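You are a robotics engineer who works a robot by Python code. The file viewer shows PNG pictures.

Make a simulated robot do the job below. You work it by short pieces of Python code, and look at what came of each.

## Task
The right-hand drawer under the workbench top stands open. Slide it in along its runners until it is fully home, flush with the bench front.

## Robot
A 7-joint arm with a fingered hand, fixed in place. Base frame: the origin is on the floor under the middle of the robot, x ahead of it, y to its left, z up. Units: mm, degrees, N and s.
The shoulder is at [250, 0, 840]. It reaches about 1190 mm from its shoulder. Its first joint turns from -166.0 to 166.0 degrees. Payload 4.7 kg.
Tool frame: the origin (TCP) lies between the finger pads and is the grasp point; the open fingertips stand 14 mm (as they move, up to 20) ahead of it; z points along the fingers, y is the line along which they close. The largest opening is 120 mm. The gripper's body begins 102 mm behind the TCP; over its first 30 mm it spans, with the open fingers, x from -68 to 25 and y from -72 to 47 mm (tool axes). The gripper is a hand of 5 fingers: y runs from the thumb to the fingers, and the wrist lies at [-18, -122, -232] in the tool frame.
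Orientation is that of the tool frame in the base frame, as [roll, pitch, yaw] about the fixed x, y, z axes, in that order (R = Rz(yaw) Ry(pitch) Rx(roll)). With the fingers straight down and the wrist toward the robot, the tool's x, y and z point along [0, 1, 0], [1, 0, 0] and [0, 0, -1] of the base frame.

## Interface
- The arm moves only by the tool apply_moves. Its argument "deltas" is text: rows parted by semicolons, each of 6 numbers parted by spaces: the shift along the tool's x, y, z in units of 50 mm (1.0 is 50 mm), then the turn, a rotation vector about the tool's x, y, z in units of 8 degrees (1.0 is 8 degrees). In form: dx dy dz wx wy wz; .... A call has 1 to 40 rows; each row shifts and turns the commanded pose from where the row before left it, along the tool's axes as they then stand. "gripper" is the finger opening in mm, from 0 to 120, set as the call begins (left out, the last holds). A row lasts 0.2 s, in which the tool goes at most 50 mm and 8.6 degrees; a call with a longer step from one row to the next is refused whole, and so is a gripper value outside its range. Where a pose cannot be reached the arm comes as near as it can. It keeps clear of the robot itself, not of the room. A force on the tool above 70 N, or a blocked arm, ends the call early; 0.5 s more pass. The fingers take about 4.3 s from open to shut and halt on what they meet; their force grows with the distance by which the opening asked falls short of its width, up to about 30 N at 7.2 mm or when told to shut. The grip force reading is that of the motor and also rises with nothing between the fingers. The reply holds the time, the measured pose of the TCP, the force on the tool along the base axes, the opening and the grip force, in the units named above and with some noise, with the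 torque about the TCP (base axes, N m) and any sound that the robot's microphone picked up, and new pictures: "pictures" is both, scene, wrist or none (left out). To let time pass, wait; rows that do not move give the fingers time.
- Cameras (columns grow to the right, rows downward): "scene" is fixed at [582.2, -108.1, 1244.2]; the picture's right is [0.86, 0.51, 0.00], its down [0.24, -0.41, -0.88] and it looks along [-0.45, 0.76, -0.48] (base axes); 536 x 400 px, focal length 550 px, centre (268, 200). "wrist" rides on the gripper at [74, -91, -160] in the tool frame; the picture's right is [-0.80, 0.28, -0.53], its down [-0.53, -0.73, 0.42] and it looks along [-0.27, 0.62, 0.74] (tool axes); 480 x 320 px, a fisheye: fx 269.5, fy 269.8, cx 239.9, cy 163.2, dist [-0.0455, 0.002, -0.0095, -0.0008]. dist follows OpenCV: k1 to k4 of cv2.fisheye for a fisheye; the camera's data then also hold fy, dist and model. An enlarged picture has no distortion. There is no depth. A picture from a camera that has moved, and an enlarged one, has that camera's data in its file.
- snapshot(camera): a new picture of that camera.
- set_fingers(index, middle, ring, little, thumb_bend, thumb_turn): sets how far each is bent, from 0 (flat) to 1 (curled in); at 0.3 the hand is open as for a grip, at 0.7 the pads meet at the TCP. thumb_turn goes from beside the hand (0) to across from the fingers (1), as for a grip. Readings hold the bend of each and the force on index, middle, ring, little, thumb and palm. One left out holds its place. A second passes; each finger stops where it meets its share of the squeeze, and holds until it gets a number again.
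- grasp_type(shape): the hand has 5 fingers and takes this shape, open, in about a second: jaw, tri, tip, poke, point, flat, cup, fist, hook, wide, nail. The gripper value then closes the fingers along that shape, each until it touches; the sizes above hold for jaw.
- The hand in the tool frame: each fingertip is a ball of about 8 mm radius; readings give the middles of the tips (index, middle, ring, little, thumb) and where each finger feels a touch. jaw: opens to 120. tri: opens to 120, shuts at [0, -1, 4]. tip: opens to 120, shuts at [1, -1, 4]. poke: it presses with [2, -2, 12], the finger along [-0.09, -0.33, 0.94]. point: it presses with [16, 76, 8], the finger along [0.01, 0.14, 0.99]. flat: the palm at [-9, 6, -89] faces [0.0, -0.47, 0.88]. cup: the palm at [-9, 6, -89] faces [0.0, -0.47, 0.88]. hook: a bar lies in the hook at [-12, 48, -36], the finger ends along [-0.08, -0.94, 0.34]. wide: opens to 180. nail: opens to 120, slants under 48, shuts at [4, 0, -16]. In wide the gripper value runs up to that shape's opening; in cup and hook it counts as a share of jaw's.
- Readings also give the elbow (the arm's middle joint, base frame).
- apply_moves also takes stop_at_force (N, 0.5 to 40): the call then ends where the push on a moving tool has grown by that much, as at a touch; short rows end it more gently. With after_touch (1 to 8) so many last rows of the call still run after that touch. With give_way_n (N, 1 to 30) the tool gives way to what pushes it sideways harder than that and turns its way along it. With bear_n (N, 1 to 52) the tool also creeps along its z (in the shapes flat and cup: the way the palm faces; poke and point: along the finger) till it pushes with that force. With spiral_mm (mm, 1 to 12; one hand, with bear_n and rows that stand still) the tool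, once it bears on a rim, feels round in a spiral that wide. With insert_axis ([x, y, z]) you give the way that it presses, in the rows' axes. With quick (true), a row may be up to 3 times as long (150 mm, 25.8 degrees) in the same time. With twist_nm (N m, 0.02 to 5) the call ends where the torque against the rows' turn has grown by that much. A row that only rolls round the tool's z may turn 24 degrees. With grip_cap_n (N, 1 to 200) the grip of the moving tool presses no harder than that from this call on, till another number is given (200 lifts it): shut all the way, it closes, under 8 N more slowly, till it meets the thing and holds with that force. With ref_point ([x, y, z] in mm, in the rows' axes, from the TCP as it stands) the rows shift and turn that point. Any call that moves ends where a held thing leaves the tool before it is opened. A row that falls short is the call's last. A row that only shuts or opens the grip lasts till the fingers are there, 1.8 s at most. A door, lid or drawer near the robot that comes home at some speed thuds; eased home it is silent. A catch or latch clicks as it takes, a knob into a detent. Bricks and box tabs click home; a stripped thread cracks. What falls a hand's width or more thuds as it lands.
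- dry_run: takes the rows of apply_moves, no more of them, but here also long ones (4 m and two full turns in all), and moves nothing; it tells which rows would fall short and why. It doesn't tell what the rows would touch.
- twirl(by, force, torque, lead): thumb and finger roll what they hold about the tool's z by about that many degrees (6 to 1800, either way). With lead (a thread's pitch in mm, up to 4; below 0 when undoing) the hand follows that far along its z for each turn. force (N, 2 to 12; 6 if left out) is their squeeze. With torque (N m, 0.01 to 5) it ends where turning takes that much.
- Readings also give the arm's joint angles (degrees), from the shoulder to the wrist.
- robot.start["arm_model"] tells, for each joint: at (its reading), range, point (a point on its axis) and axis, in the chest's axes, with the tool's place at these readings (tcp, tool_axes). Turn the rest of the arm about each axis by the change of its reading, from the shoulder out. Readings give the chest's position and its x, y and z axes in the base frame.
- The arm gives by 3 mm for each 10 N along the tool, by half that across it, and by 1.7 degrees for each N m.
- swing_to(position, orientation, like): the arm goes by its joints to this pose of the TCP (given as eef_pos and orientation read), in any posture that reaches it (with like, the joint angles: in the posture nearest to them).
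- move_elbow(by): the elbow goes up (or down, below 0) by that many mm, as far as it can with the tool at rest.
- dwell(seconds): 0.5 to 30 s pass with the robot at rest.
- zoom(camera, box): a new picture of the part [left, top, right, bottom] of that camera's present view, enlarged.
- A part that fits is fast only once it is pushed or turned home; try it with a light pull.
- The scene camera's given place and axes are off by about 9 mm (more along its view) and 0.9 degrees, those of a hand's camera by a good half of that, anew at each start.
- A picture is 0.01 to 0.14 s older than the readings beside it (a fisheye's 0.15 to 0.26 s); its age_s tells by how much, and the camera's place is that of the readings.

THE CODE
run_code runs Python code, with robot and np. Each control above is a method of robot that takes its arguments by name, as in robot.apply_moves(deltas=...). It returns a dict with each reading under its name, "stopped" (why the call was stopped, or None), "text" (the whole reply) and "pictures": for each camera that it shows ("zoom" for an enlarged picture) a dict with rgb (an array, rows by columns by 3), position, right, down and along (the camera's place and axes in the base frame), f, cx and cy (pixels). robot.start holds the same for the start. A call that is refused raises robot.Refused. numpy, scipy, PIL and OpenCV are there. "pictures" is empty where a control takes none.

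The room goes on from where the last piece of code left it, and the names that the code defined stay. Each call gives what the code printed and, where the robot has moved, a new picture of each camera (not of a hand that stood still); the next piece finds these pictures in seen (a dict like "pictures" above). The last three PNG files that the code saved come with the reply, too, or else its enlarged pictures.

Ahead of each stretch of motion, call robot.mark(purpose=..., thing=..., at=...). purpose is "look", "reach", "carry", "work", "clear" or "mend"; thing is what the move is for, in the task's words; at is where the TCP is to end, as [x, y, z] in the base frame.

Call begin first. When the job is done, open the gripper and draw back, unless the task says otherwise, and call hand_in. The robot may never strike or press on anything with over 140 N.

Request:
begin()

```text
The code runs in /workdir/runs/start0.
time_s: 0.0
eef_pos: [161.2, 453.5, 942.8]
orientation: [180.0, 0.0, 90.0]
force: [0.1, 0.4, -0.4]
moment: [-0.01, -0.03, -0.01]
grip_width: 119.7
gripper_force: 0.0
shape: jaw
bend: [0.3, 0.3, 0.3, 0.3, 0.3, 0.97]
finger forces: [0.0, 0.1, 0.0, 0.0, 0.0, 0.0]
fingertips: [[6.9, 68.2, 4.6], [-13.3, 68.4, 4.5], [-32.7, 69.1, 0.2], [-50.6, 66.4, -22.2], [0.0, -69.0, 3.4]]
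joint angles: [-115.9, -3.1, 13.7, 103.9, -32.9, 84.7, 124.7]
elbow: [218.4, 65.6, 1314.3]
chest position: [250.1, 1.1, 840.0]
chest axes: [[1.0, 0.0, -0.0001], [0.0, 1.0, -0.0001], [0.0001, 0.0001, 1.0]]
at 0 s; pictures: scene, wrist
```

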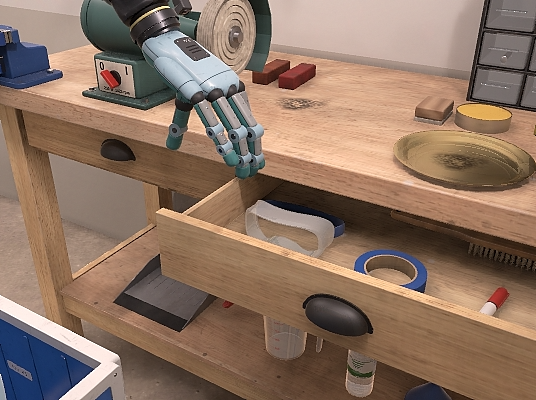

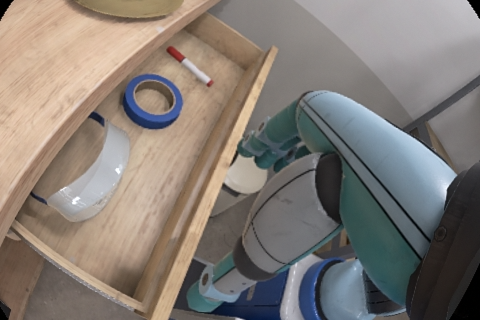

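```python
from PIL import Image
print(robot.start.keys())
for k,v in robot.start['pictures'].items():
    print(k,{a:b for a,b in v.items() if a!='rgb'})
print(robot.start['arm_model'])
s=robot.snapshot(camera='scene'); w=robot.snapshot(camera='wrist')
S=s['pictures']['scene'];W=w['pictures']['wrist']
Image.fromarray(S['rgb']).resize((1608,1200),Image.LANCZOS).save('s.png')
Image.fromarray(W['rgb']).resize((1440,960),Image.LANCZOS).save('w.png')
```

```text
dict_keys(['stopped', 'text', 'time_s', 'eef_pos', 'orientation', 'force', 'moment', 'grip_width', 'gripper_force', 'shape', 'bend', 'finger forces', 'fingertips', 'joint angles', 'elbow', 'chest position', 'chest axes', 'pictures', 'arm_model'])
scene {'position': array([ 582.2, -108.1, 1244.2]), 'right': array([0.8606, 0.5092, 0.    ]), 'down': array([ 0.243 , -0.4107, -0.8788]), 'along': array([-0.4475,  0.7563, -0.4772]), 'f': 549.5, 'cx': 268.0, 'cy': 200.0, 'age_s': 0.053}
wrist {'position': array([  70.1,  527.6, 1103.2]), 'right': array([ 0.2794, -0.8034,  0.5257]), 'down': array([-0.7329, -0.5321, -0.4238]), 'along': array([ 0.6203, -0.267 , -0.7376]), 'f': 269.5, 'cx': 239.9, 'cy': 163.2, 'fy': 269.8, 'dist': array([-0.0455,  0.002 , -0.0095, -0.0008]), 'model': 'fisheye', 'age_s': 0.234}
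{'at': [-115.89, -3.13, 13.66, 103.94, -32.94, 84.74, 124.66], 'range': [[-164.0, 164.0], [-84.0, 118.0], [-26.0, 95.0], [2.0, 147.0], [-164.0, 164.0], [-115.0, 115.0], [-172.0, 172.0]], 'point': [[0.0, -0.1, -159.9], [-0.1, -0.1, 0.1], [5.7, -12.1, 243.5], [-32.0, 65.6, 475.5], [-94.7, 194.7, 456.9], [-211.5, 435.5, 335.1], [-169.4, 435.5, 279.2]], 'axis': [[0.0001, 0.0001, -1.0], [-0.8996, -0.4366, -0.0001], [-0.8996, -0.4366, -0.0001], [-0.8996, -0.4366, -0.0001], [-0.3974, 0.8189, -0.4141], [-0.6566, -0.569, -0.495], [0.6019, 0.0001, -0.7986]], 'slides': [False, False, False, False, False, False, False], 'tcp': [-89.0, 453.4, 102.8], 'tool_axes': [[-0.0004, 1.0, -0.0001], [1.0, 0.0004, 0.0001], [0.0001, -0.0001, -1.0]]}
at 0 s; pictures: s.png, w.png
```

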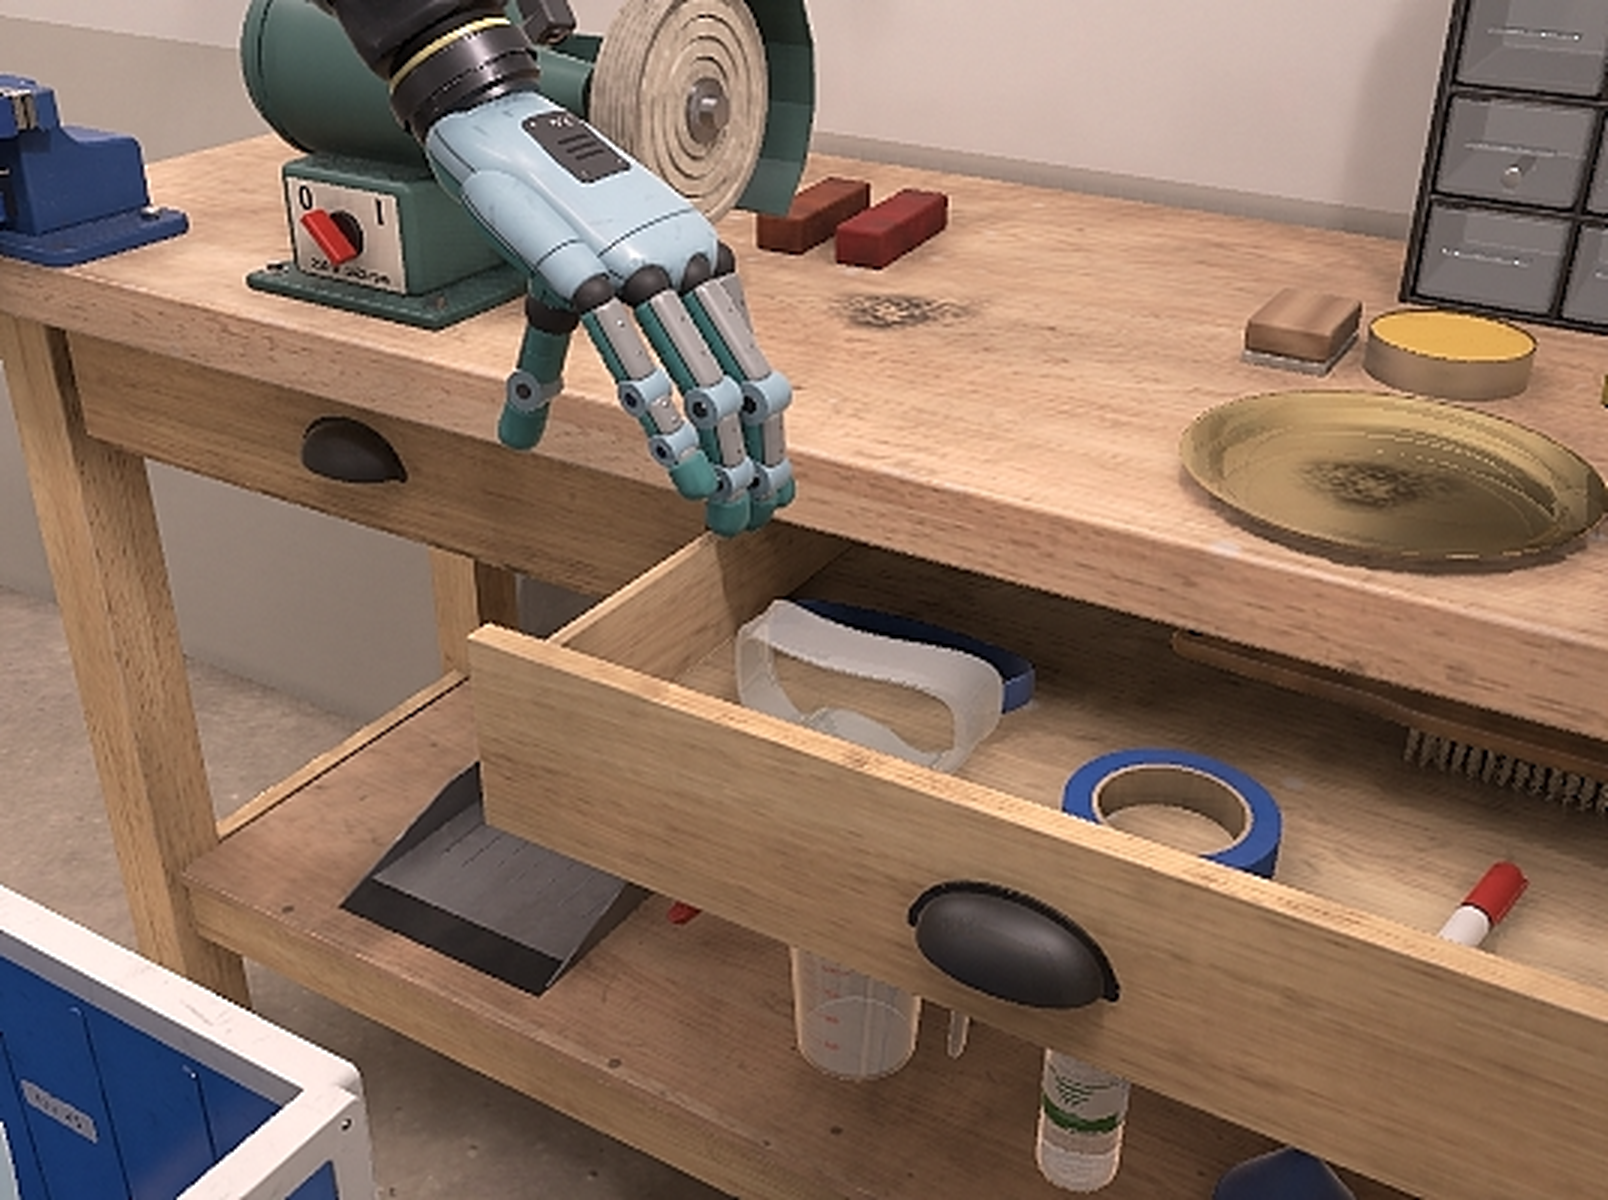

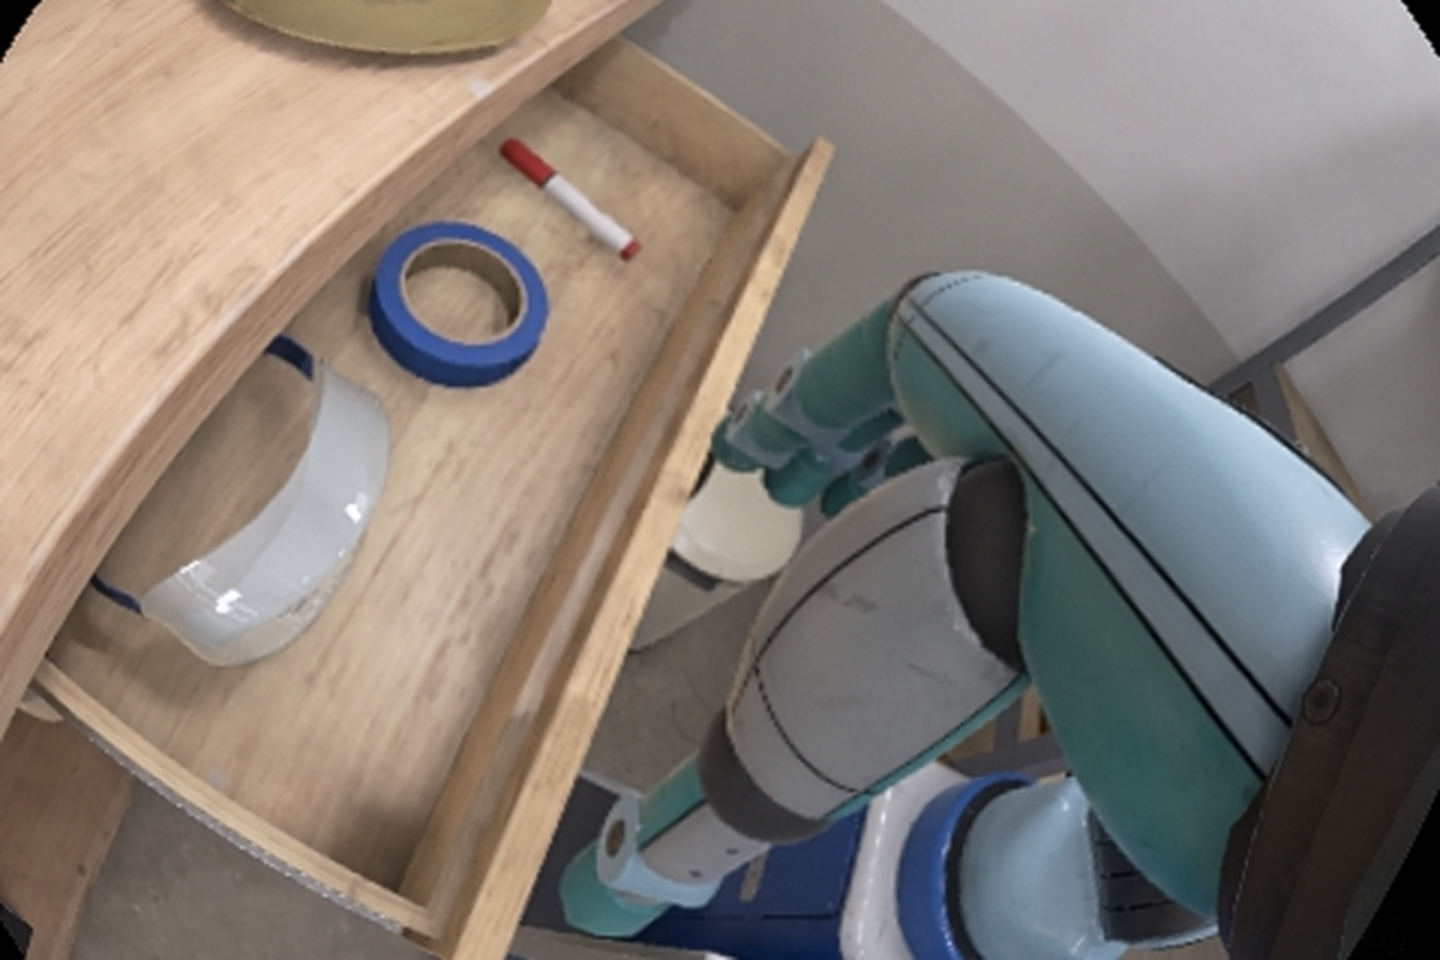

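```python
import cv2
def ray(P,u,v):
    if P.get('model')=='fisheye':
        K=np.array([[P['f'],0,P['cx']],[0,P['fy'],P['cy']],[0,0,1]])
        x,y=cv2.fisheye.undistortPoints(np.array([[[u,v]]],float),K,np.array(P['dist']))[0,0]
    else:
        x,y=(u-P['cx'])/P['f'],(v-P['cy'])/P['f']
    d=x*P['right']+y*P['down']+P['along']
    return np.array(P['position']),d/np.linalg.norm(d)
def tri(*rs):
    A=sum(np.eye(3)-np.outer(d,d) for o,d in rs);b=sum((np.eye(3)-np.outer(d,d))@o for o,d in rs)
    p=np.linalg.solve(A,b)
    return p.round(1),[round(float(np.linalg.norm(np.cross(p-o,d))),1) for o,d in rs]
def onz(r,z):
    o,d=r;return (o+d*(z-o[2])/d[2]).round(1)
for n,a,b in [('cap',(1508,872),(510,148)),('tape',(1172,808),(462,290)),('side/front',(558,640),(430,925)),('spot',(1228,548),(480,88))]:
    print(n,tri(ray(S,a[0]/3,a[1]/3),ray(W,b[0]/3,b[1]/3)))
z1=robot.zoom(camera='scene',box=[140,160,320,295])['pictures']['zoom']
z2=robot.zoom(camera='scene',box=[270,250,450,385])['pictures']['zoom']
z3=robot.zoom(camera='scene',box=[356,170,536,305])['pictures']['zoom']
print(z1['rgb'].shape)
```

```text
cap (array([549.1, 642.6, 728.4]), [0.2, 0.2])
tape (array([390.8, 592.2, 742.1]), [1.3, 1.3])
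side/front (array([ 82. , 469.6, 812.3]), [6.9, 6.9])
spot (array([389.8, 633. , 874.4]), [0.2, 0.2])
(400, 536, 3)
at 0 s; pictures: 004_zoom.png, 005_zoom.png, 006_zoom.png
```

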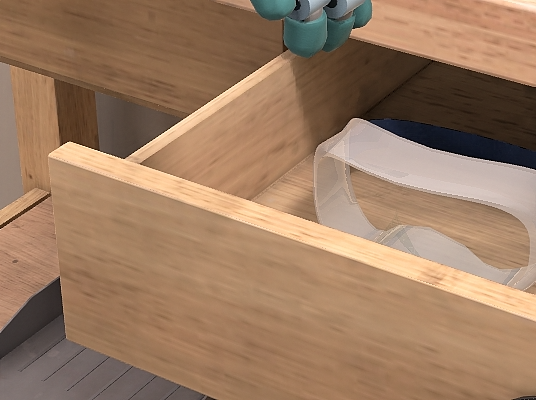

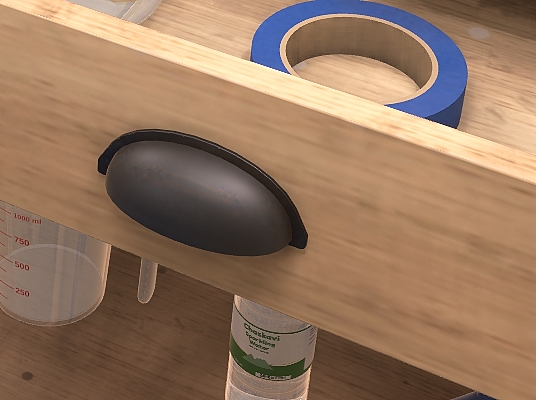

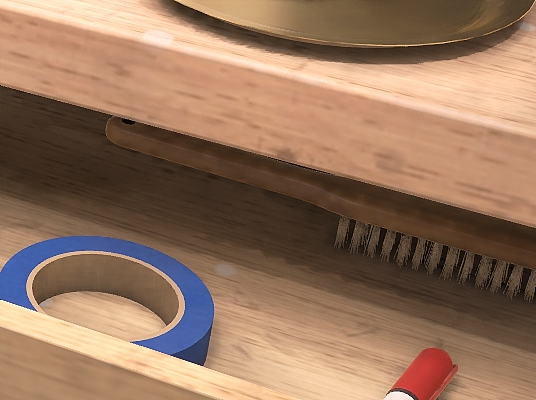

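```python
for z in (810,820,825,830,840):
    print('z',z)
    print(' scene outer',onz(ray(z1,49,154),z),onz(ray(z1,535,322),z),onz(ray(z2,535,186),z),' inner',onz(ray(z1,69,142),z),onz(ray(z2,535,154),z))
    print(' wrist outer',onz(ray(W,835/3,148/3),z),onz(ray(W,672/3,545/3),z),onz(ray(W,503/3,955/3),z),' inner',onz(ray(W,818/3,138/3),z),onz(ray(W,455/3,955/3),z))
print('top edge scene',[onz(ray(S,u/3,v/3),874) for u,v in [(0,262),(480,380),(800,455),(1228,558),(1608,655)]])
print('top edge wrist',[onz(ray(W,u/3,v/3),874) for u,v in [(615,0),(490,90),(270,285),(0,625)]])
a=robot.zoom(camera='wrist',box=[150,0,310,110])['pictures']['zoom']
b=robot.zoom(camera='wrist',box=[0,190,200,320])['pictures']['zoom']
c=robot.zoom(camera='scene',box=[0,80,200,230])['pictures']['zoom']
```

```text
z 810
 scene outer [ 42.  454.9 810. ] [334. 449. 810.] [508.  447.1 810. ]  inner [ 42.7 470.6 810. ] [502.7 467.6 810. ]
 wrist outer [702.9 433.9 810. ] [273.5 433.5 810. ] [ 77.3 435.7 810. ]  inner [697.9 451.2 810. ] [ 69.7 452.3 810. ]
z 820
 scene outer [ 54.5 442.  820. ] [339.8 436.2 820. ] [509.7 434.3 820. ]  inner [ 55.1 457.3 820. ] [504.6 454.3 820. ]
 wrist outer [681.4 437.1 820. ] [266.6 436.7 820. ] [ 77.  438.8 820. ]  inner [676.5 453.8 820. ] [ 69.8 454.8 820. ]
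z 825
 scene outer [ 60.7 435.5 825. ] [342.6 429.8 825. ] [510.5 427.9 825. ]  inner [ 61.3 450.6 825. ] [505.5 447.7 825. ]
 wrist outer [670.6 438.7 825. ] [263.1 438.3 825. ] [ 76.9 440.4 825. ]  inner [665.8 455.1 825. ] [ 69.8 456.1 825. ]
z 830
 scene outer [ 66.9 429.  830. ] [345.5 423.4 830. ] [511.4 421.5 830. ]  inner [ 67.5 443.9 830. ] [506.4 441.  830. ]
 wrist outer [659.8 440.3 830. ] [259.6 439.9 830. ] [ 76.8 441.9 830. ]  inner [655.1 456.4 830. ] [ 69.8 457.4 830. ]
z 840
 scene outer [ 79.4 416.  840. ] [351.2 410.5 840. ] [513.1 408.7 840. ]  inner [ 80.  430.6 840. ] [508.2 427.8 840. ]
 wrist outer [638.2 443.5 840. ] [252.7 443.1 840. ] [ 76.6 445.1 840. ]  inner [633.7 459.  840. ] [ 69.8 460.  840. ]
top edge scene [array([-560.8,  630. ,  874. ]), array([-85.4, 623.2, 874. ]), array([146.2, 624.3, 874. ]), array([393.1, 622.6, 874. ]), array([567.8, 616.1, 874. ])]
top edge wrist [array([559.2, 632.1, 874. ]), array([393.6, 629. , 874. ]), array([227.4, 627.3, 874. ]), array([ 76.9, 629.9, 874. ])]
at 0 s; pictures: 007_zoom.png, 008_zoom.png, 009_zoom.png
```

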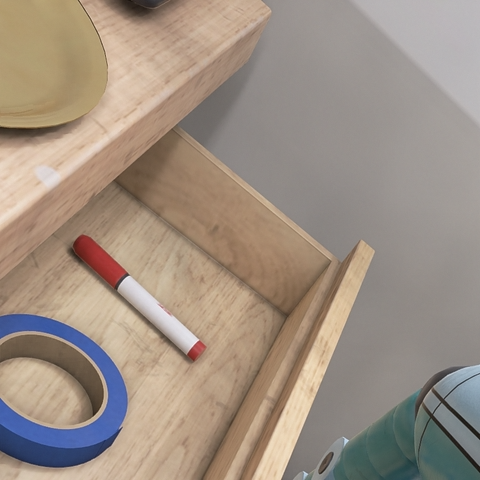

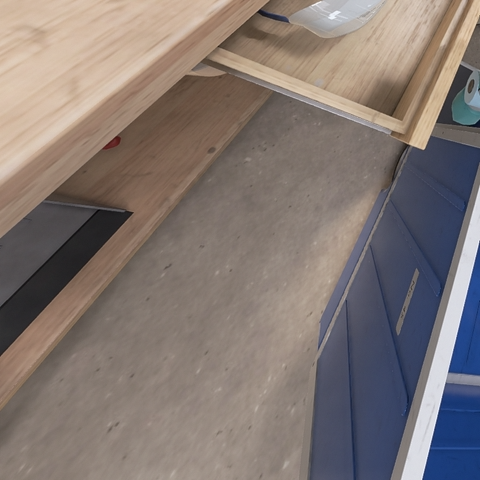

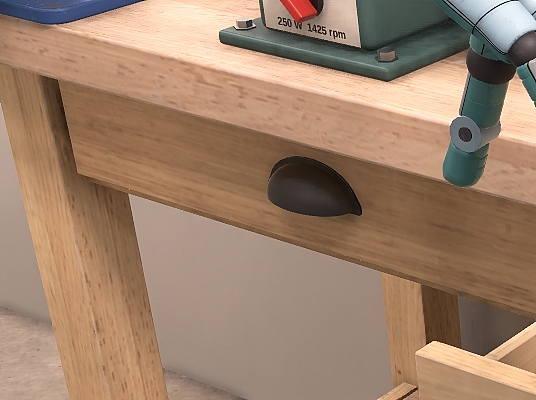

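```python
def ony(r,y):
    o,d=r;return (o+d*(y-o[1])/d[1]).round(1)
print('front bottom',ony(ray(z1,67,339),441),ony(ray(z2,0,200),438),ony(ray(z2,440,392),435))
print('handle',[ony(ray(z2,u,v),437) for u,v in [(98,172),(305,249),(190,135)]])
for y in (630,640,650,660,670):
    print(y,'left drawer bottom',ony(ray(c,78,175),y),ony(ray(c,535,319),y),'handle',ony(ray(c,361,214),y),ony(ray(c,305,157),y), 'gap',ony(ray(z1,284,40),y))
print('top underside',[ony(ray(z3,u,v),620) for u,v in [(0,85),(535,228)]], ony(ray(c,0,63),629))
for z in (700,750,800,850,900,950):
    print(z,'bin scene',onz(ray(S,0,297),z),onz(ray(S,118,356),z),'wrist',onz(ray(b,479,150),z),onz(ray(b,418,479),z))
from scipy.spatial.transform import Rotation as Rot
def Rof(o): return Rot.from_euler('xyz',o,degrees=True)
def rows_from(p,R,poses):
    out=[]
    for q,Q in poses:
        d=R.inv().apply(np.array(q)-p)/50; wv=(R.inv()*Q).as_rotvec(degrees=True)/8
        out.append(' '.join('%.4f'%x for x in [*d,*wv])); p=np.array(q,float);R=Q
    return '; '.join(out)
p0=np.array(robot.start['eef_pos']);R0=Rof(robot.start['orientation'])
for yaw,t,p in [(90,40,[290,400,770]),(90,55,[290,400,770]),(120,40,[290,380,760]),(135,35,[260,350,750]),(180,30,[290,340,740])]:
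    Q=Rot.from_euler('x',t,degrees=True)*Rof([180,0,yaw])
    r=robot.dry_run(deltas=rows_from(p0,R0,[([p[0]-50,p[1],900],Rot.from_rotvec((Q*R0.inv()).as_rotvec()*.5)*R0),(p,Q),(np.array(p)+[0,250,0],Q)]))
    print(yaw,t,r)
```

```text
front bottom [ 53.4 441.  700.9] [261.7 438.  702. ] [487.8 435.  694.2]
handle [array([316.1, 437. , 743.5]), array([419.6, 437. , 743.6]), array([361.2, 437. , 783.7])]
630 left drawer bottom [-501.8  630.   743.9] [ -6.  630.  737.4] handle [-166.7  630.   783.8] [-218.1  630.   819.6] gap [ 77.3 630.  813.9]
640 left drawer bottom [-516.5  640.   737.1] [-14.  640.  730.5] handle [-176.9  640.   777.5] [-228.9  640.   813.9] gap [ 70.4 640.  808.1]
650 left drawer bottom [-531.2  650.   730.3] [-22.  650.  723.7] handle [-187.   650.   771.3] [-239.7  650.   808.1] gap [ 63.6 650.  802.3]
660 left drawer bottom [-545.9  660.   723.5] [-30.  660.  716.8] handle [-197.2  660.   765.1] [-250.6  660.   802.4] gap [ 56.7 660.  796.4]
670 left drawer bottom [-560.6  670.   716.8] [-37.9 670.  709.9] handle [-207.3  670.   758.8] [-261.4  670.   796.6] gap [ 49.9 670.  790.6]
top underside [array([311.4, 620. , 831.4]), array([576.6, 620. , 829.3])] [-574.2  629.   833.6]
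700 bin scene [-127.2  266.7  700. ] [122.8 266.9 700. ] wrist [ 87.8 317.1 700. ] [-160.7  282.9  700. ]
750 bin scene [-62.1 232.2 750. ] [165.  232.4 750. ] wrist [ 85.6 343.2 750. ] [-132.   313.3  750. ]
800 bin scene [  3.1 197.8 800. ] [207.2 198.  800. ] wrist [ 83.4 369.3 800. ] [-103.4  343.6  800. ]
850 bin scene [ 68.3 163.4 850. ] [249.4 163.5 850. ] wrist [ 81.2 395.4 850. ] [-74.8 373.9 850. ]
900 bin scene [133.5 128.9 900. ] [291.6 129.1 900. ] wrist [ 79.  421.5 900. ] [-46.2 404.3 900. ]
950 bin scene [198.7  94.5 950. ] [333.8  94.6 950. ] wrist [ 76.8 447.6 950. ] [-17.6 434.6 950. ]
90 40 {'stopped': None, 'text': 'every row is in reach\nfingertips at the last pose, as now bent (base frame): [[358.0, 658.0, 771.0], [358.0, 643.0, 758.0], [359.0, 625.0, 749.0], [357.0, 597.0, 754.0], [221.0, 652.0, 767.0]]', 'every row is in reach': '', 'fingertips at the last pose, as now bent (base frame)': [[358.0, 658.0, 771.0], [358.0, 643.0, 758.0], [359.0, 625.0, 749.0], [357.0, 597.0, 754.0], [221.0, 652.0, 767.0]], 'pictures': {}}
90 55 {'stopped': None, 'text': 'would fall short: row 2, 3 (row 2: joint 2, 7 at its end (1 is at the shoulder); short by 20.0 mm and 4.0 degrees; another posture of the arm reaches the last pose)\nfingertips at the last pose, as now bent (base frame): [[358.0, 657.0, 773.0], [358.0, 647.0, 756.0], [359.0, 631.0, 743.0], [357.0, 603.0, 741.0], [221.0, 652.0, 768.0]]', 'would fall short': 'row 2, 3 (row 2: joint 2, 7 at its end (1 is at the shoulder); short by 20.0 mm and 4.0 degrees; another posture of the arm reaches the last pose)', 'fingertips at the last pose, as now bent (base frame)': [[358.0, 657.0, 773.0], [358.0, 647.0, 756.0], [359.0, 631.0, 743.0], [357.0, 603.0, 741.0], [221.0, 652.0, 768.0]], 'pictures': {}}
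120 40 {'stopped': None, 'text': 'every row is in reach\nfingertips at the last pose, as now bent (base frame): [[345.0, 663.0, 783.0], [355.0, 651.0, 771.0], [366.0, 635.0, 764.0], [373.0, 608.0, 770.0], [230.0, 605.0, 735.0]]', 'every row is in reach': '', 'fingertips at the last pose, as now bent (base frame)': [[345.0, 663.0, 783.0], [355.0, 651.0, 771.0], [366.0, 635.0, 764.0], [373.0, 608.0, 770.0], [230.0, 605.0, 735.0]], 'pictures': {}}
135 35 {'stopped': None, 'text': 'every row is in reach\nfingertips at the last pose, as now bent (base frame): [[303.0, 646.0, 777.0], [317.0, 635.0, 768.0], [332.0, 621.0, 765.0], [343.0, 597.0, 774.0], [211.0, 562.0, 719.0]]', 'every row is in reach': '', 'fingertips at the last pose, as now bent (base frame)': [[303.0, 646.0, 777.0], [317.0, 635.0, 768.0], [332.0, 621.0, 765.0], [343.0, 597.0, 774.0], [211.0, 562.0, 719.0]], 'pictures': {}}
180 30 {'stopped': None, 'text': 'would fall short: row 2, 3 (row 2: joint 2, 5 at its end (1 is at the shoulder); short by 36.0 mm and 10.0 degrees; another posture of the arm reaches the last pose)\nfingertips at the last pose, as now bent (base frame): [[283.0, 651.0, 770.0], [303.0, 651.0, 770.0], [323.0, 650.0, 774.0], [341.0, 637.0, 792.0], [290.0, 532.0, 703.0]]', 'would fall short': 'row 2, 3 (row 2: joint 2, 5 at its end (1 is at the shoulder); short by 36.0 mm and 10.0 degrees; another posture of the arm reaches the last pose)', 'fingertips at the last pose, as now bent (base frame)': [[283.0, 651.0, 770.0], [303.0, 651.0, 770.0], [323.0, 650.0, 774.0], [341.0, 637.0, 792.0], [290.0, 532.0, 703.0]], 'pictures': {}}
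at 0 s; pictures: scene, wrist
```

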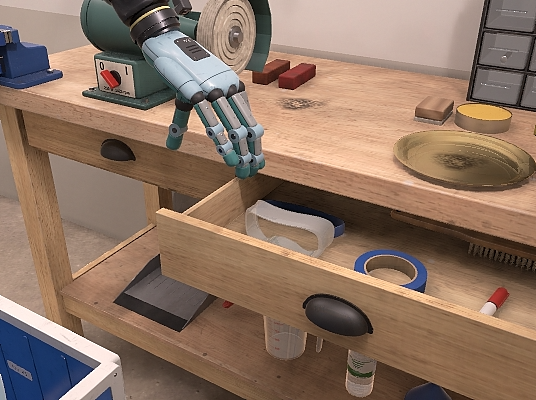

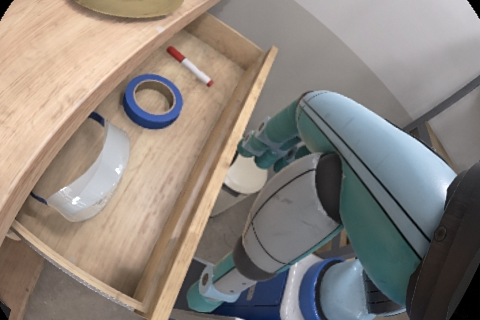

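```python
for n,a_,b_ in [('gogL',(778,603),(140,600)),('gogR',(1000,675),(322,365))]:
    print(n,tri(ray(S,a_[0]/3,a_[1]/3),ray(W,b_[0]/3,b_[1]/3)))
M=robot.start['arm_model'];ch=np.array(robot.start['chest position'])
def fk(q):
    R=Rot.identity();t=np.zeros(3);pts=[]
    for i in range(7):
        P=np.array(M['point'][i]);pts.append(R.apply(P)+t+ch)
        r=Rot.from_rotvec(np.array(M['axis'][i])*(q[i]-M['at'][i]),degrees=True)
        t=R.apply(P-r.apply(P))+t;R=R*r
    return R.apply(M['tcp'])+t+ch,R*Rot.from_matrix(np.array(M['tool_axes']).T),np.array(pts)
from scipy.optimize import least_squares
lo,hi=np.array(M['range']).T
def ik(p,Q,q0):
    def f(q):
        a,B,_=fk(q);return np.r_[a-p,(B*Q.inv()).as_rotvec(degrees=True)*5,0.02*(q-q0)]
    r=least_squares(f,np.clip(q0,lo+.1,hi-.1),bounds=(lo,hi));return r.x,np.linalg.norm(r.fun[:6])
for yaw,t,p in [(180,20,[347,350,715]),(180,15,[347,350,715]),(180,10,[347,345,715]),(165,15,[335,350,715]),(150,20,[325,350,715]),(180,0,[460,285,735]),(150,10,[230,295,720])]:
    Q=Rot.from_euler('x',t,degrees=True)*Rof([180,0,yaw]);p=np.array(p,float)
    r=robot.dry_run(deltas=rows_from(p0,R0,[([p[0]-50,p[1],880],Rot.from_rotvec((Q*R0.inv()).as_rotvec()*.6)*R0),(p,Q),(p+[0,280,0],Q)]))
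    q=np.array(M['at'])
    for s_ in np.linspace(.1,1,10): q,e=ik(p0+(p-p0)*s_,Rot.from_rotvec((Q*R0.inv()).as_rotvec()*s_)*R0,q)
    print(yaw,t,r['text'].split('\n')[0],q.round(),round(e,1),fk(q)[2][[3,5]].round().tolist())
```

```text
gogL (array([130.8, 623.4, 775.2]), [0.6, 0.6])
gogR (array([276.8, 620.3, 771.7]), [0.6, 0.6])
180 20 every row is in reach [-53. -84.  87. 122. -96. -30.  75.] 0.0 [[140.0, -148.0, 1106.0], [365.0, 155.0, 891.0]]
180 15 every row is in reach [ -56.  -79.   85.  120. -105.  -27.   84.] 0.0 [[155.0, -140.0, 1126.0], [365.0, 172.0, 908.0]]
180 10 every row is in reach [-58. -61.  71. 123. -99. -23.  77.] 0.0 [[183.0, -105.0, 1191.0], [365.0, 184.0, 923.0]]
165 15 every row is in reach [ -67.  -81.   82.  124. -112.   -9.  111.] 0.0 [[176.0, -177.0, 1123.0], [321.0, 171.0, 908.0]]
150 20 every row is in reach [ -80.  -72.   74.  131. -128.   12.  147.] 0.0 [[218.0, -178.0, 1156.0], [279.0, 162.0, 894.0]]
180 0 every row is in reach [-35. -58.  76. 109.  48.  41. -88.] 0.0 [[173.0, -54.0, 1188.0], [478.0, 162.0, 967.0]]
150 10 every row is in reach [-115.  -43.   43.  146.  -89.   33.  135.] 0.0 [[302.0, -111.0, 1262.0], [184.0, 141.0, 929.0]]
at 0 s; pictures: scene, wrist
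```

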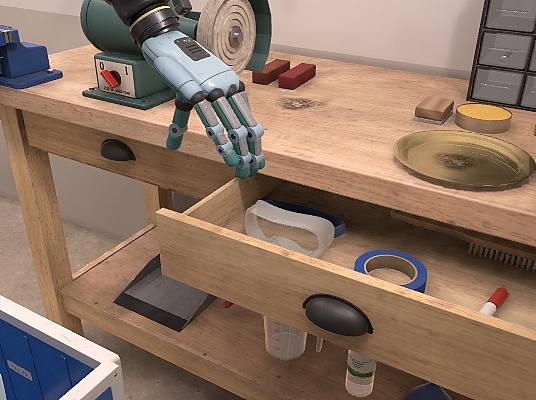

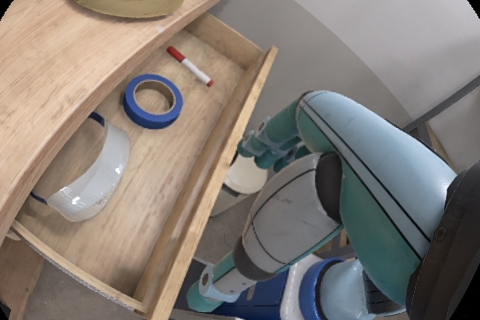

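```python
robot.mark(purpose='reach',thing='right-hand drawer',at=[260,385,700])
r=robot.grasp_type(shape='fist');print(r['text'])
h=robot.zoom(camera='scene',box=[130,20,320,162])['pictures']['zoom']
for yaw,t,p in [(150,20,[255,390,700]),(140,20,[255,390,700]),(140,25,[255,395,700]),(145,15,[255,390,700]),(145,20,[340,365,700]),(130,25,[255,395,700])]:
    Q=Rot.from_euler('x',t,degrees=True)*Rof([180,0,yaw]);p=np.array(p,float)
    r=robot.dry_run(deltas=rows_from(p0,R0,[([p[0]-30,p[1],860],Rot.from_rotvec((Q*R0.inv()).as_rotvec()*.6)*R0),(p,Q),(p+[0,280,0],Q)]))
    q=np.array(M['at'])
    for s_ in np.linspace(.1,1,10): q,e=ik(p0+(p-p0)*s_,Rot.from_rotvec((Q*R0.inv()).as_rotvec()*s_)*R0,q)
    print(yaw,t,r['text'].split('\n')[0],q.round(),round(e,1),fk(q)[2][[3,5]].round().tolist())
    for s_ in np.linspace(.2,1,5): q,e=ik(p+[0,280*s_,0],Q,q)
    print('    end',q.round(),round(e,1),fk(q)[2][[3,5]].round().tolist())
```

```text
time_s: 1.6
eef_pos: [161.1, 453.4, 943.0]
orientation: [180.0, 0.0, 90.0]
force: [-0.3, -0.4, 0.1]
moment: [0.03, -0.01, -0.04]
grip_width: 0.0
gripper_force: 0.1
shape: fist
bend: [0.98, 0.99, 0.99, 0.96, 0.87, 0.64]
finger forces: [0.2, 0.1, 0.0, 0.0, 0.1, 0.0]
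fingertips: [[7.8, -6.8, -65.1], [-10.7, -9.1, -65.8], [-28.4, -12.2, -71.7], [-44.4, -13.0, -73.3], [24.9, 24.8, -23.1]]
joint angles: [-115.9, -3.1, 13.6, 103.9, -32.9, 84.8, 124.7]
elbow: [218.4, 65.6, 1314.3]
chest position: [250.0, 1.1, 840.0]
chest axes: [[1.0, 0.0, -0.0001], [0.0, 1.0, -0.0001], [0.0001, 0.0001, 1.0]]
150 20 every row is in reach [-101.  -44.   63.  131. -125.   33.  162.] 0.0 [[259.0, -46.0, 1232.0], [209.0, 202.0, 879.0]]
    end [ -95.   -7.   59.   91. -123.   26.  154.] 0.0 [[234.0, 188.0, 1198.0], [209.0, 482.0, 879.0]]
140 20 every row is in reach [-106.  -37.   58.  131. -113.   38.  164.] 0.0 [[255.0, -15.0, 1247.0], [190.0, 212.0, 882.0]]
    end [ -97.   -2.   52.   94. -111.   30.  153.] 0.0 [[225.0, 206.0, 1208.0], [190.0, 492.0, 882.0]]
140 25 every row is in reach [-107.  -39.   62.  131. -119.   42.  172.] 0.0 [[255.0, -15.0, 1237.0], [190.0, 201.0, 866.0]]
    end [ -97.   -5.   58.   92. -119.   33.  163.] 0.0 [[225.0, 200.0, 1195.0], [190.0, 481.0, 866.0]]
145 15 every row is in reach [-103.  -38.   58.  130. -111.   31.  153.] 0.0 [[256.0, -25.0, 1248.0], [199.0, 223.0, 896.0]]
    end [ -96.   -1.   50.   94. -106.   25.  141.] 0.0 [[229.0, 208.0, 1213.0], [199.0, 503.0, 896.0]]
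145 20 every row is in reach [ -79.  -67.   77.  128. -132.   16.  156.] 0.0 [[224.0, -137.0, 1169.0], [284.0, 182.0, 880.0]]
    end [ -86.  -20.   75.   83. -121.   20.  149.] 0.0 [[261.0, 142.0, 1174.0], [284.0, 462.0, 880.0]]
130 25 every row is in reach [-110.  -36.   61.  129. -106.   44.  172.] 0.0 [[251.0, -3.0, 1240.0], [173.0, 213.0, 871.0]]
    end [ -99.   -2.   55.   91. -106.   36.  160.] 0.0 [[217.0, 209.0, 1197.0], [173.0, 493.0, 871.0]]
at 2 s; pictures: scene, wrist, 025_zoom.png
```

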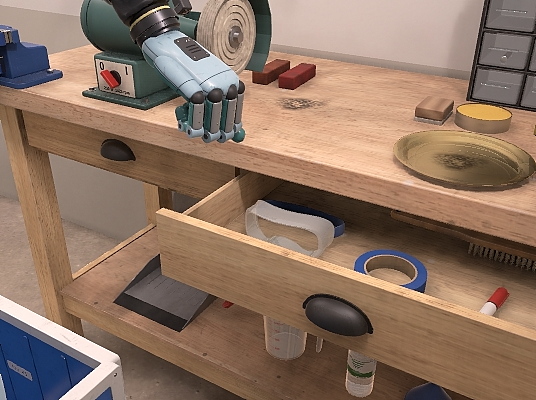

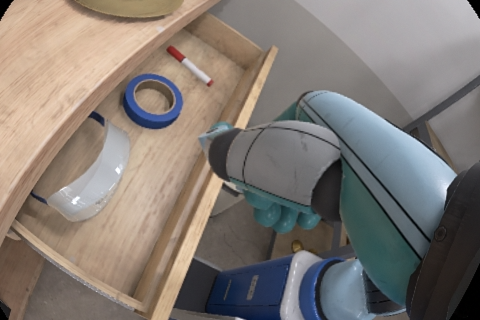

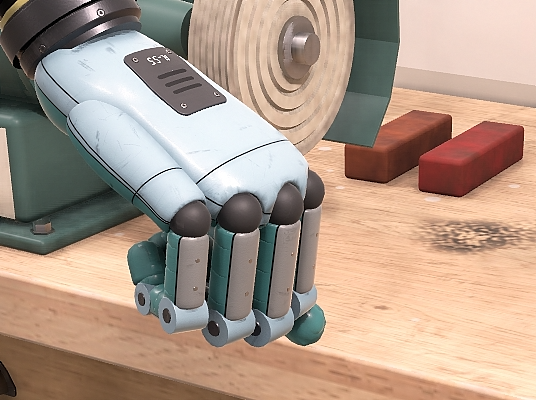

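```python
def proj(P,p):
    d=np.array(p)-P['position'];v=np.array([d@P['right'],d@P['down'],d@P['along']])
    return np.array([P['cx']+P['f']*v[0]/v[2],P['cy']+P['f']*v[1]/v[2]]).round(1)
print('thumb',proj(h,p0+R0.apply([24.9,24.8,-23.1])),'seen ~ (308,326)')
for n,uv,xt in [('idx mcp',(307,190),14),('mid mcp',(285,203),-8),('ring mcp',(241,213),-30),('idx pip',(298,302),10),('mid pip',(270,328),-12)]:
    print(n,R0.inv().apply(ony(ray(h,*uv),p0[1]+xt)-p0).round())
Q=Rot.from_euler('x',10,degrees=True)*Rof([180,0,150])
pa=np.array([350,352,690.])
def path(N=16):
    out=[];c1=np.array([240,370,925.]);c2=np.array([345,335,800.])
    for i in range(1,N+1):
        u=i/N;s=u*u*(3-2*u)
        p=(1-s)**3*p0+3*(1-s)**2*s*c1+3*(1-s)*s*s*c2+s**3*pa
        out.append((p,Rot.from_rotvec((Q*R0.inv()).as_rotvec()*s)*R0))
    return out
P=path();q=np.array(M['at'])
for p,R in P:
    q,e=ik(p,R,q);print(p.round(),q.round(),round(e,1))
rows=rows_from(p0,R0,P)
print(robot.dry_run(deltas=rows)['text'])
print(robot.dry_run(deltas=rows_from(p0,R0,P+[(pa+[0,y,0],Q) for y in range(30,301,30)]))['text'])
for n,v in [('idx mcp',[14,35,-76]),('idx pip',[10,24,-33]),('cam',[74,-91,-160]),('wrist',[-18,-122,-232])]: print(n,(pa+Q.apply(v)).round())
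```

```text
thumb [302.2 316.9] seen ~ (308,326)
idx mcp [ 14.  37. -91.]
mid mcp [ -8.  40. -91.]
ring mcp [-30.  31. -91.]
idx pip [ 10.  33. -37.]
mid pip [-12.  32. -31.]
[164. 451. 942.] [-116.   -4.   14.  105.  -33.   84.  124.] 0.0
[171. 443. 940.] [-116.   -6.   14.  107.  -34.   83.  123.] 0.0
[184. 432. 935.] [-115.   -8.   15.  110.  -36.   80.  122.] 0.0
[200. 418. 927.] [-115.  -12.   15.  114.  -38.   76.  120.] 0.0
[219. 403. 915.] [-113.  -16.   16.  119.  -41.   71.  117.] 0.0
[240. 389. 898.] [-111.  -20.   18.  124.  -44.   66.  115.] 0.0
[262. 376. 876.] [-108.  -23.   19.  129.  -48.   58.  112.] 0.0
[283. 365. 851.] [-105.  -27.   21.  134.  -53.   50.  111.] 0.0
[303. 357. 823.] [-100.  -29.   24.  137.  -60.   41.  110.] 0.0
[319. 351. 795.] [-94. -32.  29. 139. -69.  33. 112.] 0.0
[332. 349. 767.] [-88. -37.  38. 138. -80.  25. 115.] 0.0
[341. 348. 742.] [-83. -44.  49. 134. -90.  19. 118.] 0.0
[346. 349. 721.] [-79. -51.  59. 130. -97.  14. 119.] 0.0
[349. 350. 704.] [ -77.  -57.   68.  127. -102.   10.  119.] 0.0
[350. 351. 694.] [ -75.  -61.   73.  125. -104.    8.  119.] 0.0
[350. 352. 690.] [ -75.  -63.   74.  124. -105.    7.  119.] 0.0
every row is in reach
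fingertips at the last pose, as now bent (base frame): [[340.0, 338.0, 753.0], [355.0, 328.0, 753.0], [369.0, 315.0, 756.0], [382.0, 306.0, 757.0], [341.0, 382.0, 718.0]]
every row is in reach
fingertips at the last pose, as now bent (base frame): [[340.0, 638.0, 754.0], [355.0, 628.0, 753.0], [369.0, 615.0, 757.0], [381.0, 607.0, 757.0], [340.0, 682.0, 719.0]]
idx mcp [355. 376. 771.]
idx pip [353. 372. 727.]
cam [240. 283. 840.]
wrist [305. 199. 899.]
at 2 s; pictures: scene, wrist
```

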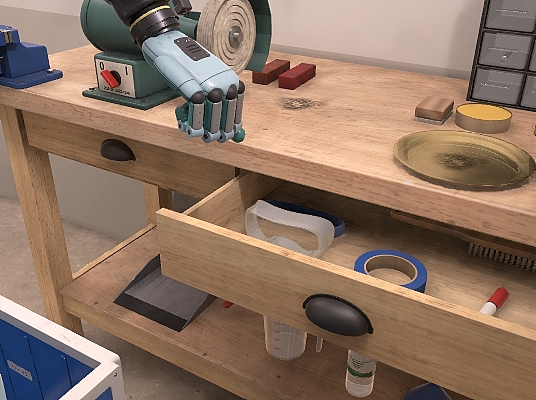

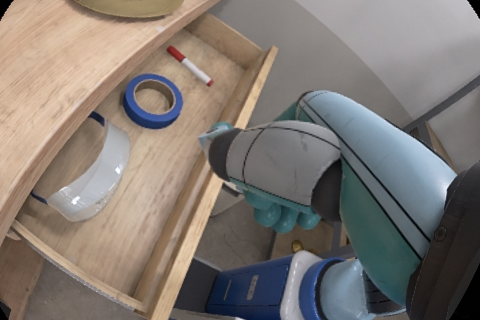

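```python
robot.mark(purpose='reach',thing='right-hand drawer',at=pa.tolist())
r=robot.apply_moves(deltas=rows,pictures='both');print(r['text'])
W2=r['pictures']['wrist']
h2=robot.zoom(camera='scene',box=[220,240,434,400])['pictures']['zoom']
w2=robot.zoom(camera='wrist',box=[110,30,330,210])['pictures']['zoom']
```

```text
time_s: 5.2
eef_pos: [349.4, 351.8, 690.9]
orientation: [171.4, -4.8, 150.3]
force: [-0.2, 1.4, 0.7]
moment: [0.03, 0.02, -0.01]
grip_width: 0.0
gripper_force: 0.1
shape: fist
bend: [1.0, 1.0, 1.0, 1.0, 0.85, 0.85]
finger forces: [0.0, 0.1, 0.0, 0.1, 0.0, 0.0]
fingertips: [[6.3, -6.8, -67.9], [-11.9, -8.1, -68.3], [-28.9, -12.3, -75.5], [-44.3, -12.5, -79.8], [23.6, 21.4, -23.1]]
joint angles: [-75.2, -62.8, 74.7, 124.1, -100.4, 7.5, 114.3]
elbow: [216.6, -119.3, 1182.0]
joints allow a turn about the tool's z of: [150.0, -160.0]
chest position: [250.1, 1.0, 840.0]
chest axes: [[1.0, 0.0, -0.0001], [0.0, 1.0, 0.0], [0.0001, 0.0, 1.0]]
at 5 s; pictures: scene, wrist, 037_zoom.png, 038_zoom.png
```

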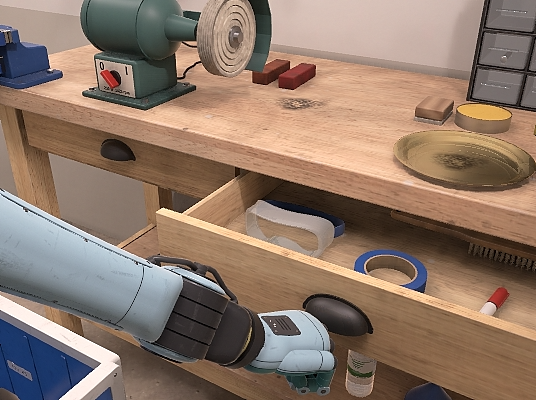

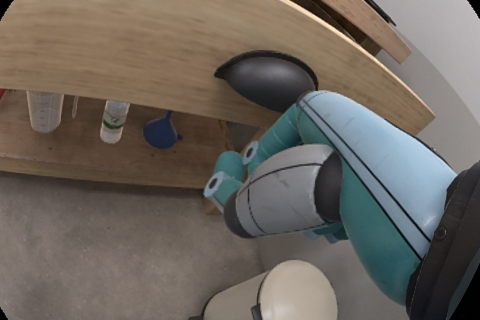

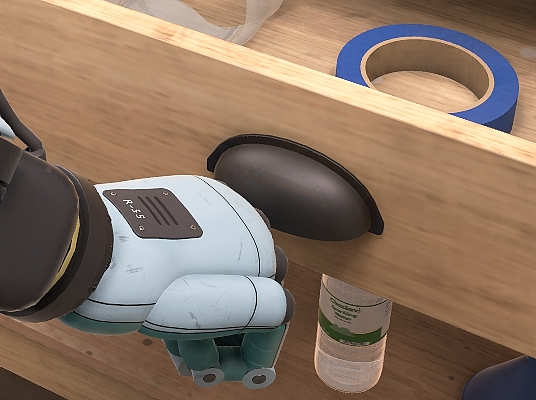

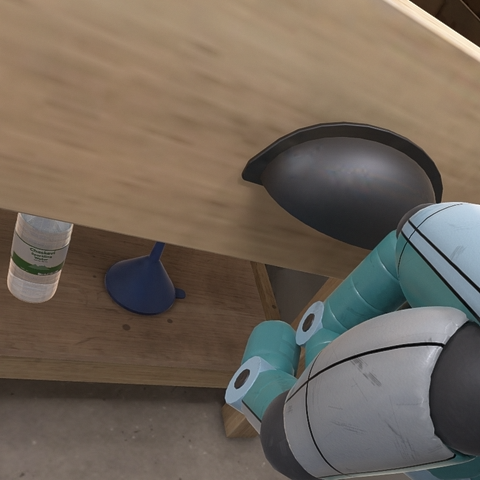

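```python
print(tri(ray(w2,243,178),ray(z2,98,172)))
print('right top corner',tri(ray(W2,436,117),ray(W,835/3,148/3)))
def push_rows(steps):
    d=Q.inv().apply([0,1,0])
    return '; '.join('%.4f %.4f %.4f 0 0 0'%tuple(d*s/50) for s in steps)
print(robot.dry_run(deltas=push_rows([10]*29))['text'])
```

```text
(array([317.8, 433.6, 747.6]), [0.7, 0.7])
right top corner (array([673.7, 439.4, 821.8]), [2.0, 2.0])
every row is in reach
fingertips at the last pose, as now bent (base frame): [[341.0, 627.0, 758.0], [356.0, 616.0, 756.0], [369.0, 603.0, 760.0], [382.0, 595.0, 764.0], [340.0, 666.0, 719.0]]
at 5 s; pictures: scene, wrist
```

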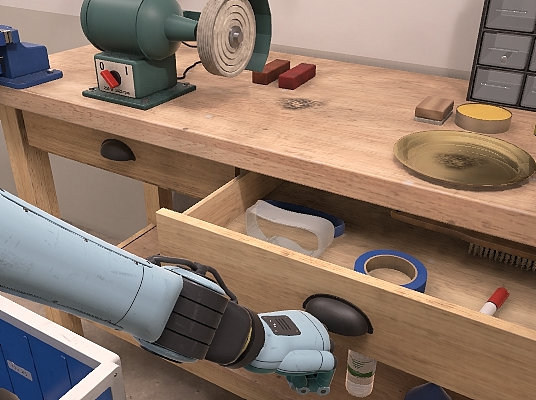

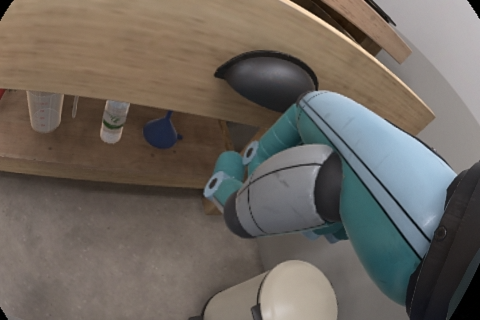

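```python
robot.mark(purpose='work',thing='right-hand drawer',at=[350,572,690])
r=robot.apply_moves(deltas=push_rows([10]*22),stop_at_force=30,pictures='both');print(r['text'],r['stopped'])
W3=r['pictures']['wrist']
h3=robot.zoom(camera='scene',box=[170,130,330,250])['pictures']['zoom']
```

```text
time_s: 14.6
eef_pos: [350.6, 571.4, 690.8]
orientation: [171.0, -5.2, 150.3]
force: [-1.2, -4.4, -0.1]
moment: [0.33, -0.04, -0.02]
grip_width: 114.3
gripper_force: 0.1
shape: fist
bend: [1.0, 1.0, 1.0, 1.0, 0.85, 0.85]
finger forces: [5.1, 0.0, 0.1, 0.0, 0.0, 0.0]
fingertips: [[7.4, -6.1, -68.5], [-11.9, -8.1, -68.3], [-28.9, -12.3, -75.5], [-44.3, -12.5, -79.8], [23.6, 21.4, -23.1]]
touch: [[15.9, 37.2, -57.6], -, -, -, -]
joint angles: [-82.5, -29.5, 78.0, 87.9, -96.3, 12.4, 115.8]
elbow: [260.9, 86.4, 1180.3]
joints allow a turn about the tool's z of: [140.0, -170.0]
chest position: [250.0, 1.0, 840.0]
chest axes: [[1.0, 0.0001, -0.0001], [-0.0001, 1.0, 0.0], [0.0001, 0.0, 1.0]] None
at 15 s; pictures: scene, wrist, 043_zoom.png
```

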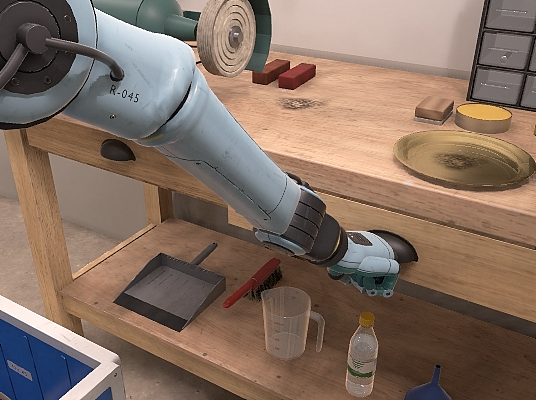

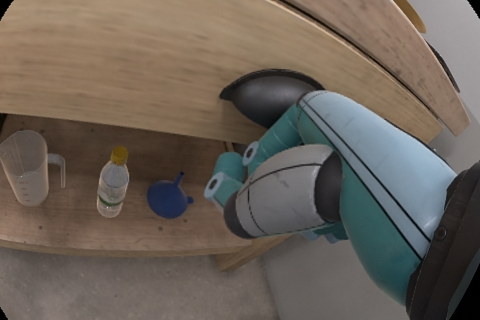

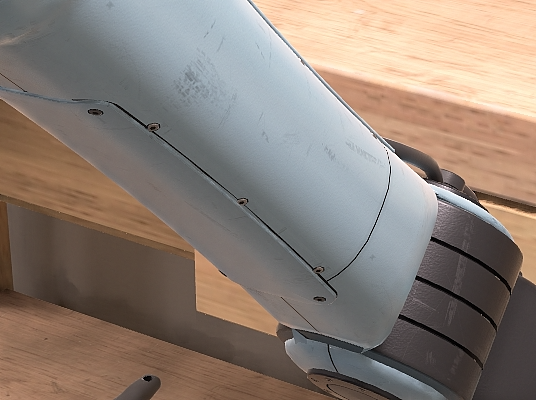

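```python
print('corner now',onz(ray(h3,196,310),701),'before',onz(ray(z1,67,339),701))
print('left drawer bottom',onz(ray(c,535,319),701),onz(ray(c,78,175),701), onz(ray(h3,190,250),701))
print('cam',W3['position'])
z=robot.zoom(camera='wrist',box=[330,30,480,170])
z=robot.zoom(camera='scene',box=[300,170,536,346])
```

```text
corner now [ 54.5 634.2 701. ] before [ 53.5 440.9 701. ]
left drawer bottom [-48.3 683.  701. ] [-594.7  693.2  701. ] [ 11.1 691.4 701. ]
cam [240.8 502.1 840.9]
at 15 s; pictures: 045_zoom.png, 046_zoom.png
```

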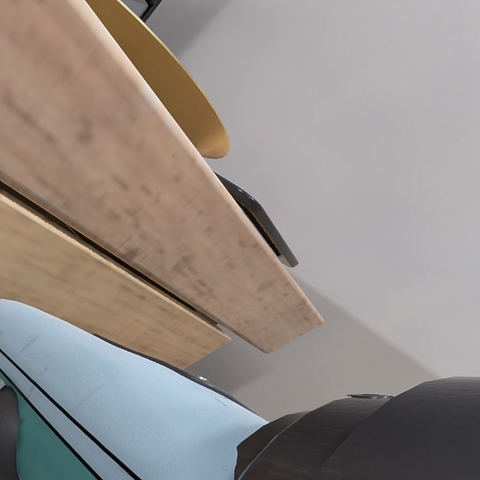

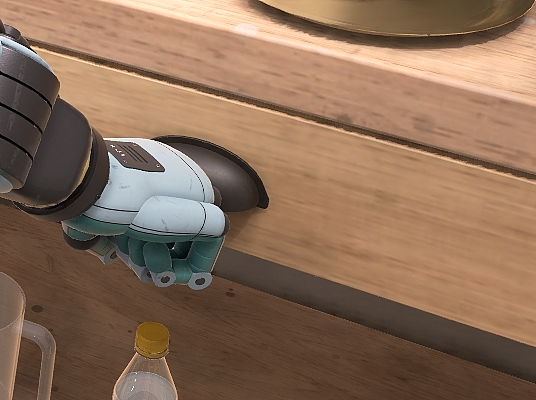

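```python
robot.mark(purpose='work',thing='right-hand drawer',at=[350,625,690])
r=robot.apply_moves(deltas=push_rows([5]*4+[3]*2+[2]*21),stop_at_force=14,pictures='both');print(r['text'],r['stopped'])
W4=r['pictures']['wrist']
h4=robot.zoom(camera='scene',box=[170,130,330,250])['pictures']['zoom']
z=robot.zoom(camera='scene',box=[300,170,536,346])
```

```text
time_s: 20.0
eef_pos: [349.3, 628.3, 690.5]
orientation: [170.1, -5.4, 150.2]
force: [-0.1, -5.2, 0.5]
moment: [0.33, 0.02, -0.02]
grip_width: 114.3
gripper_force: 0.1
shape: fist
bend: [1.0, 1.0, 1.0, 1.0, 0.85, 0.85]
finger forces: [5.2, 0.0, 0.0, 0.0, 0.0, 0.1]
fingertips: [[7.4, -6.1, -68.5], [-11.9, -8.1, -68.3], [-28.9, -12.3, -75.5], [-44.3, -12.5, -79.8], [23.6, 21.4, -23.1]]
touch: [[16.1, 36.4, -55.1], -, -, -, -]
joint angles: [-83.6, -20.5, 75.4, 80.3, -93.5, 13.3, 113.7]
elbow: [265.8, 137.6, 1175.5]
joints allow a turn about the tool's z of: [140.0, -170.0]
chest position: [250.1, 1.0, 840.0]
chest axes: [[1.0, 0.0002, -0.0001], [-0.0002, 1.0, 0.0], [0.0001, 0.0, 1.0]]
heard: click
stopped in row 25: the force on the tool changed by as much as was asked; the commanded pose now lies on the row's line, as far along as the tool got stopped in row 25: the force on the tool changed by as much as was asked; the commanded pose now lies on the row's line, as far along as the tool got
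at 20 s; pictures: scene, wrist, 048_zoom.png, 049_zoom.png
```

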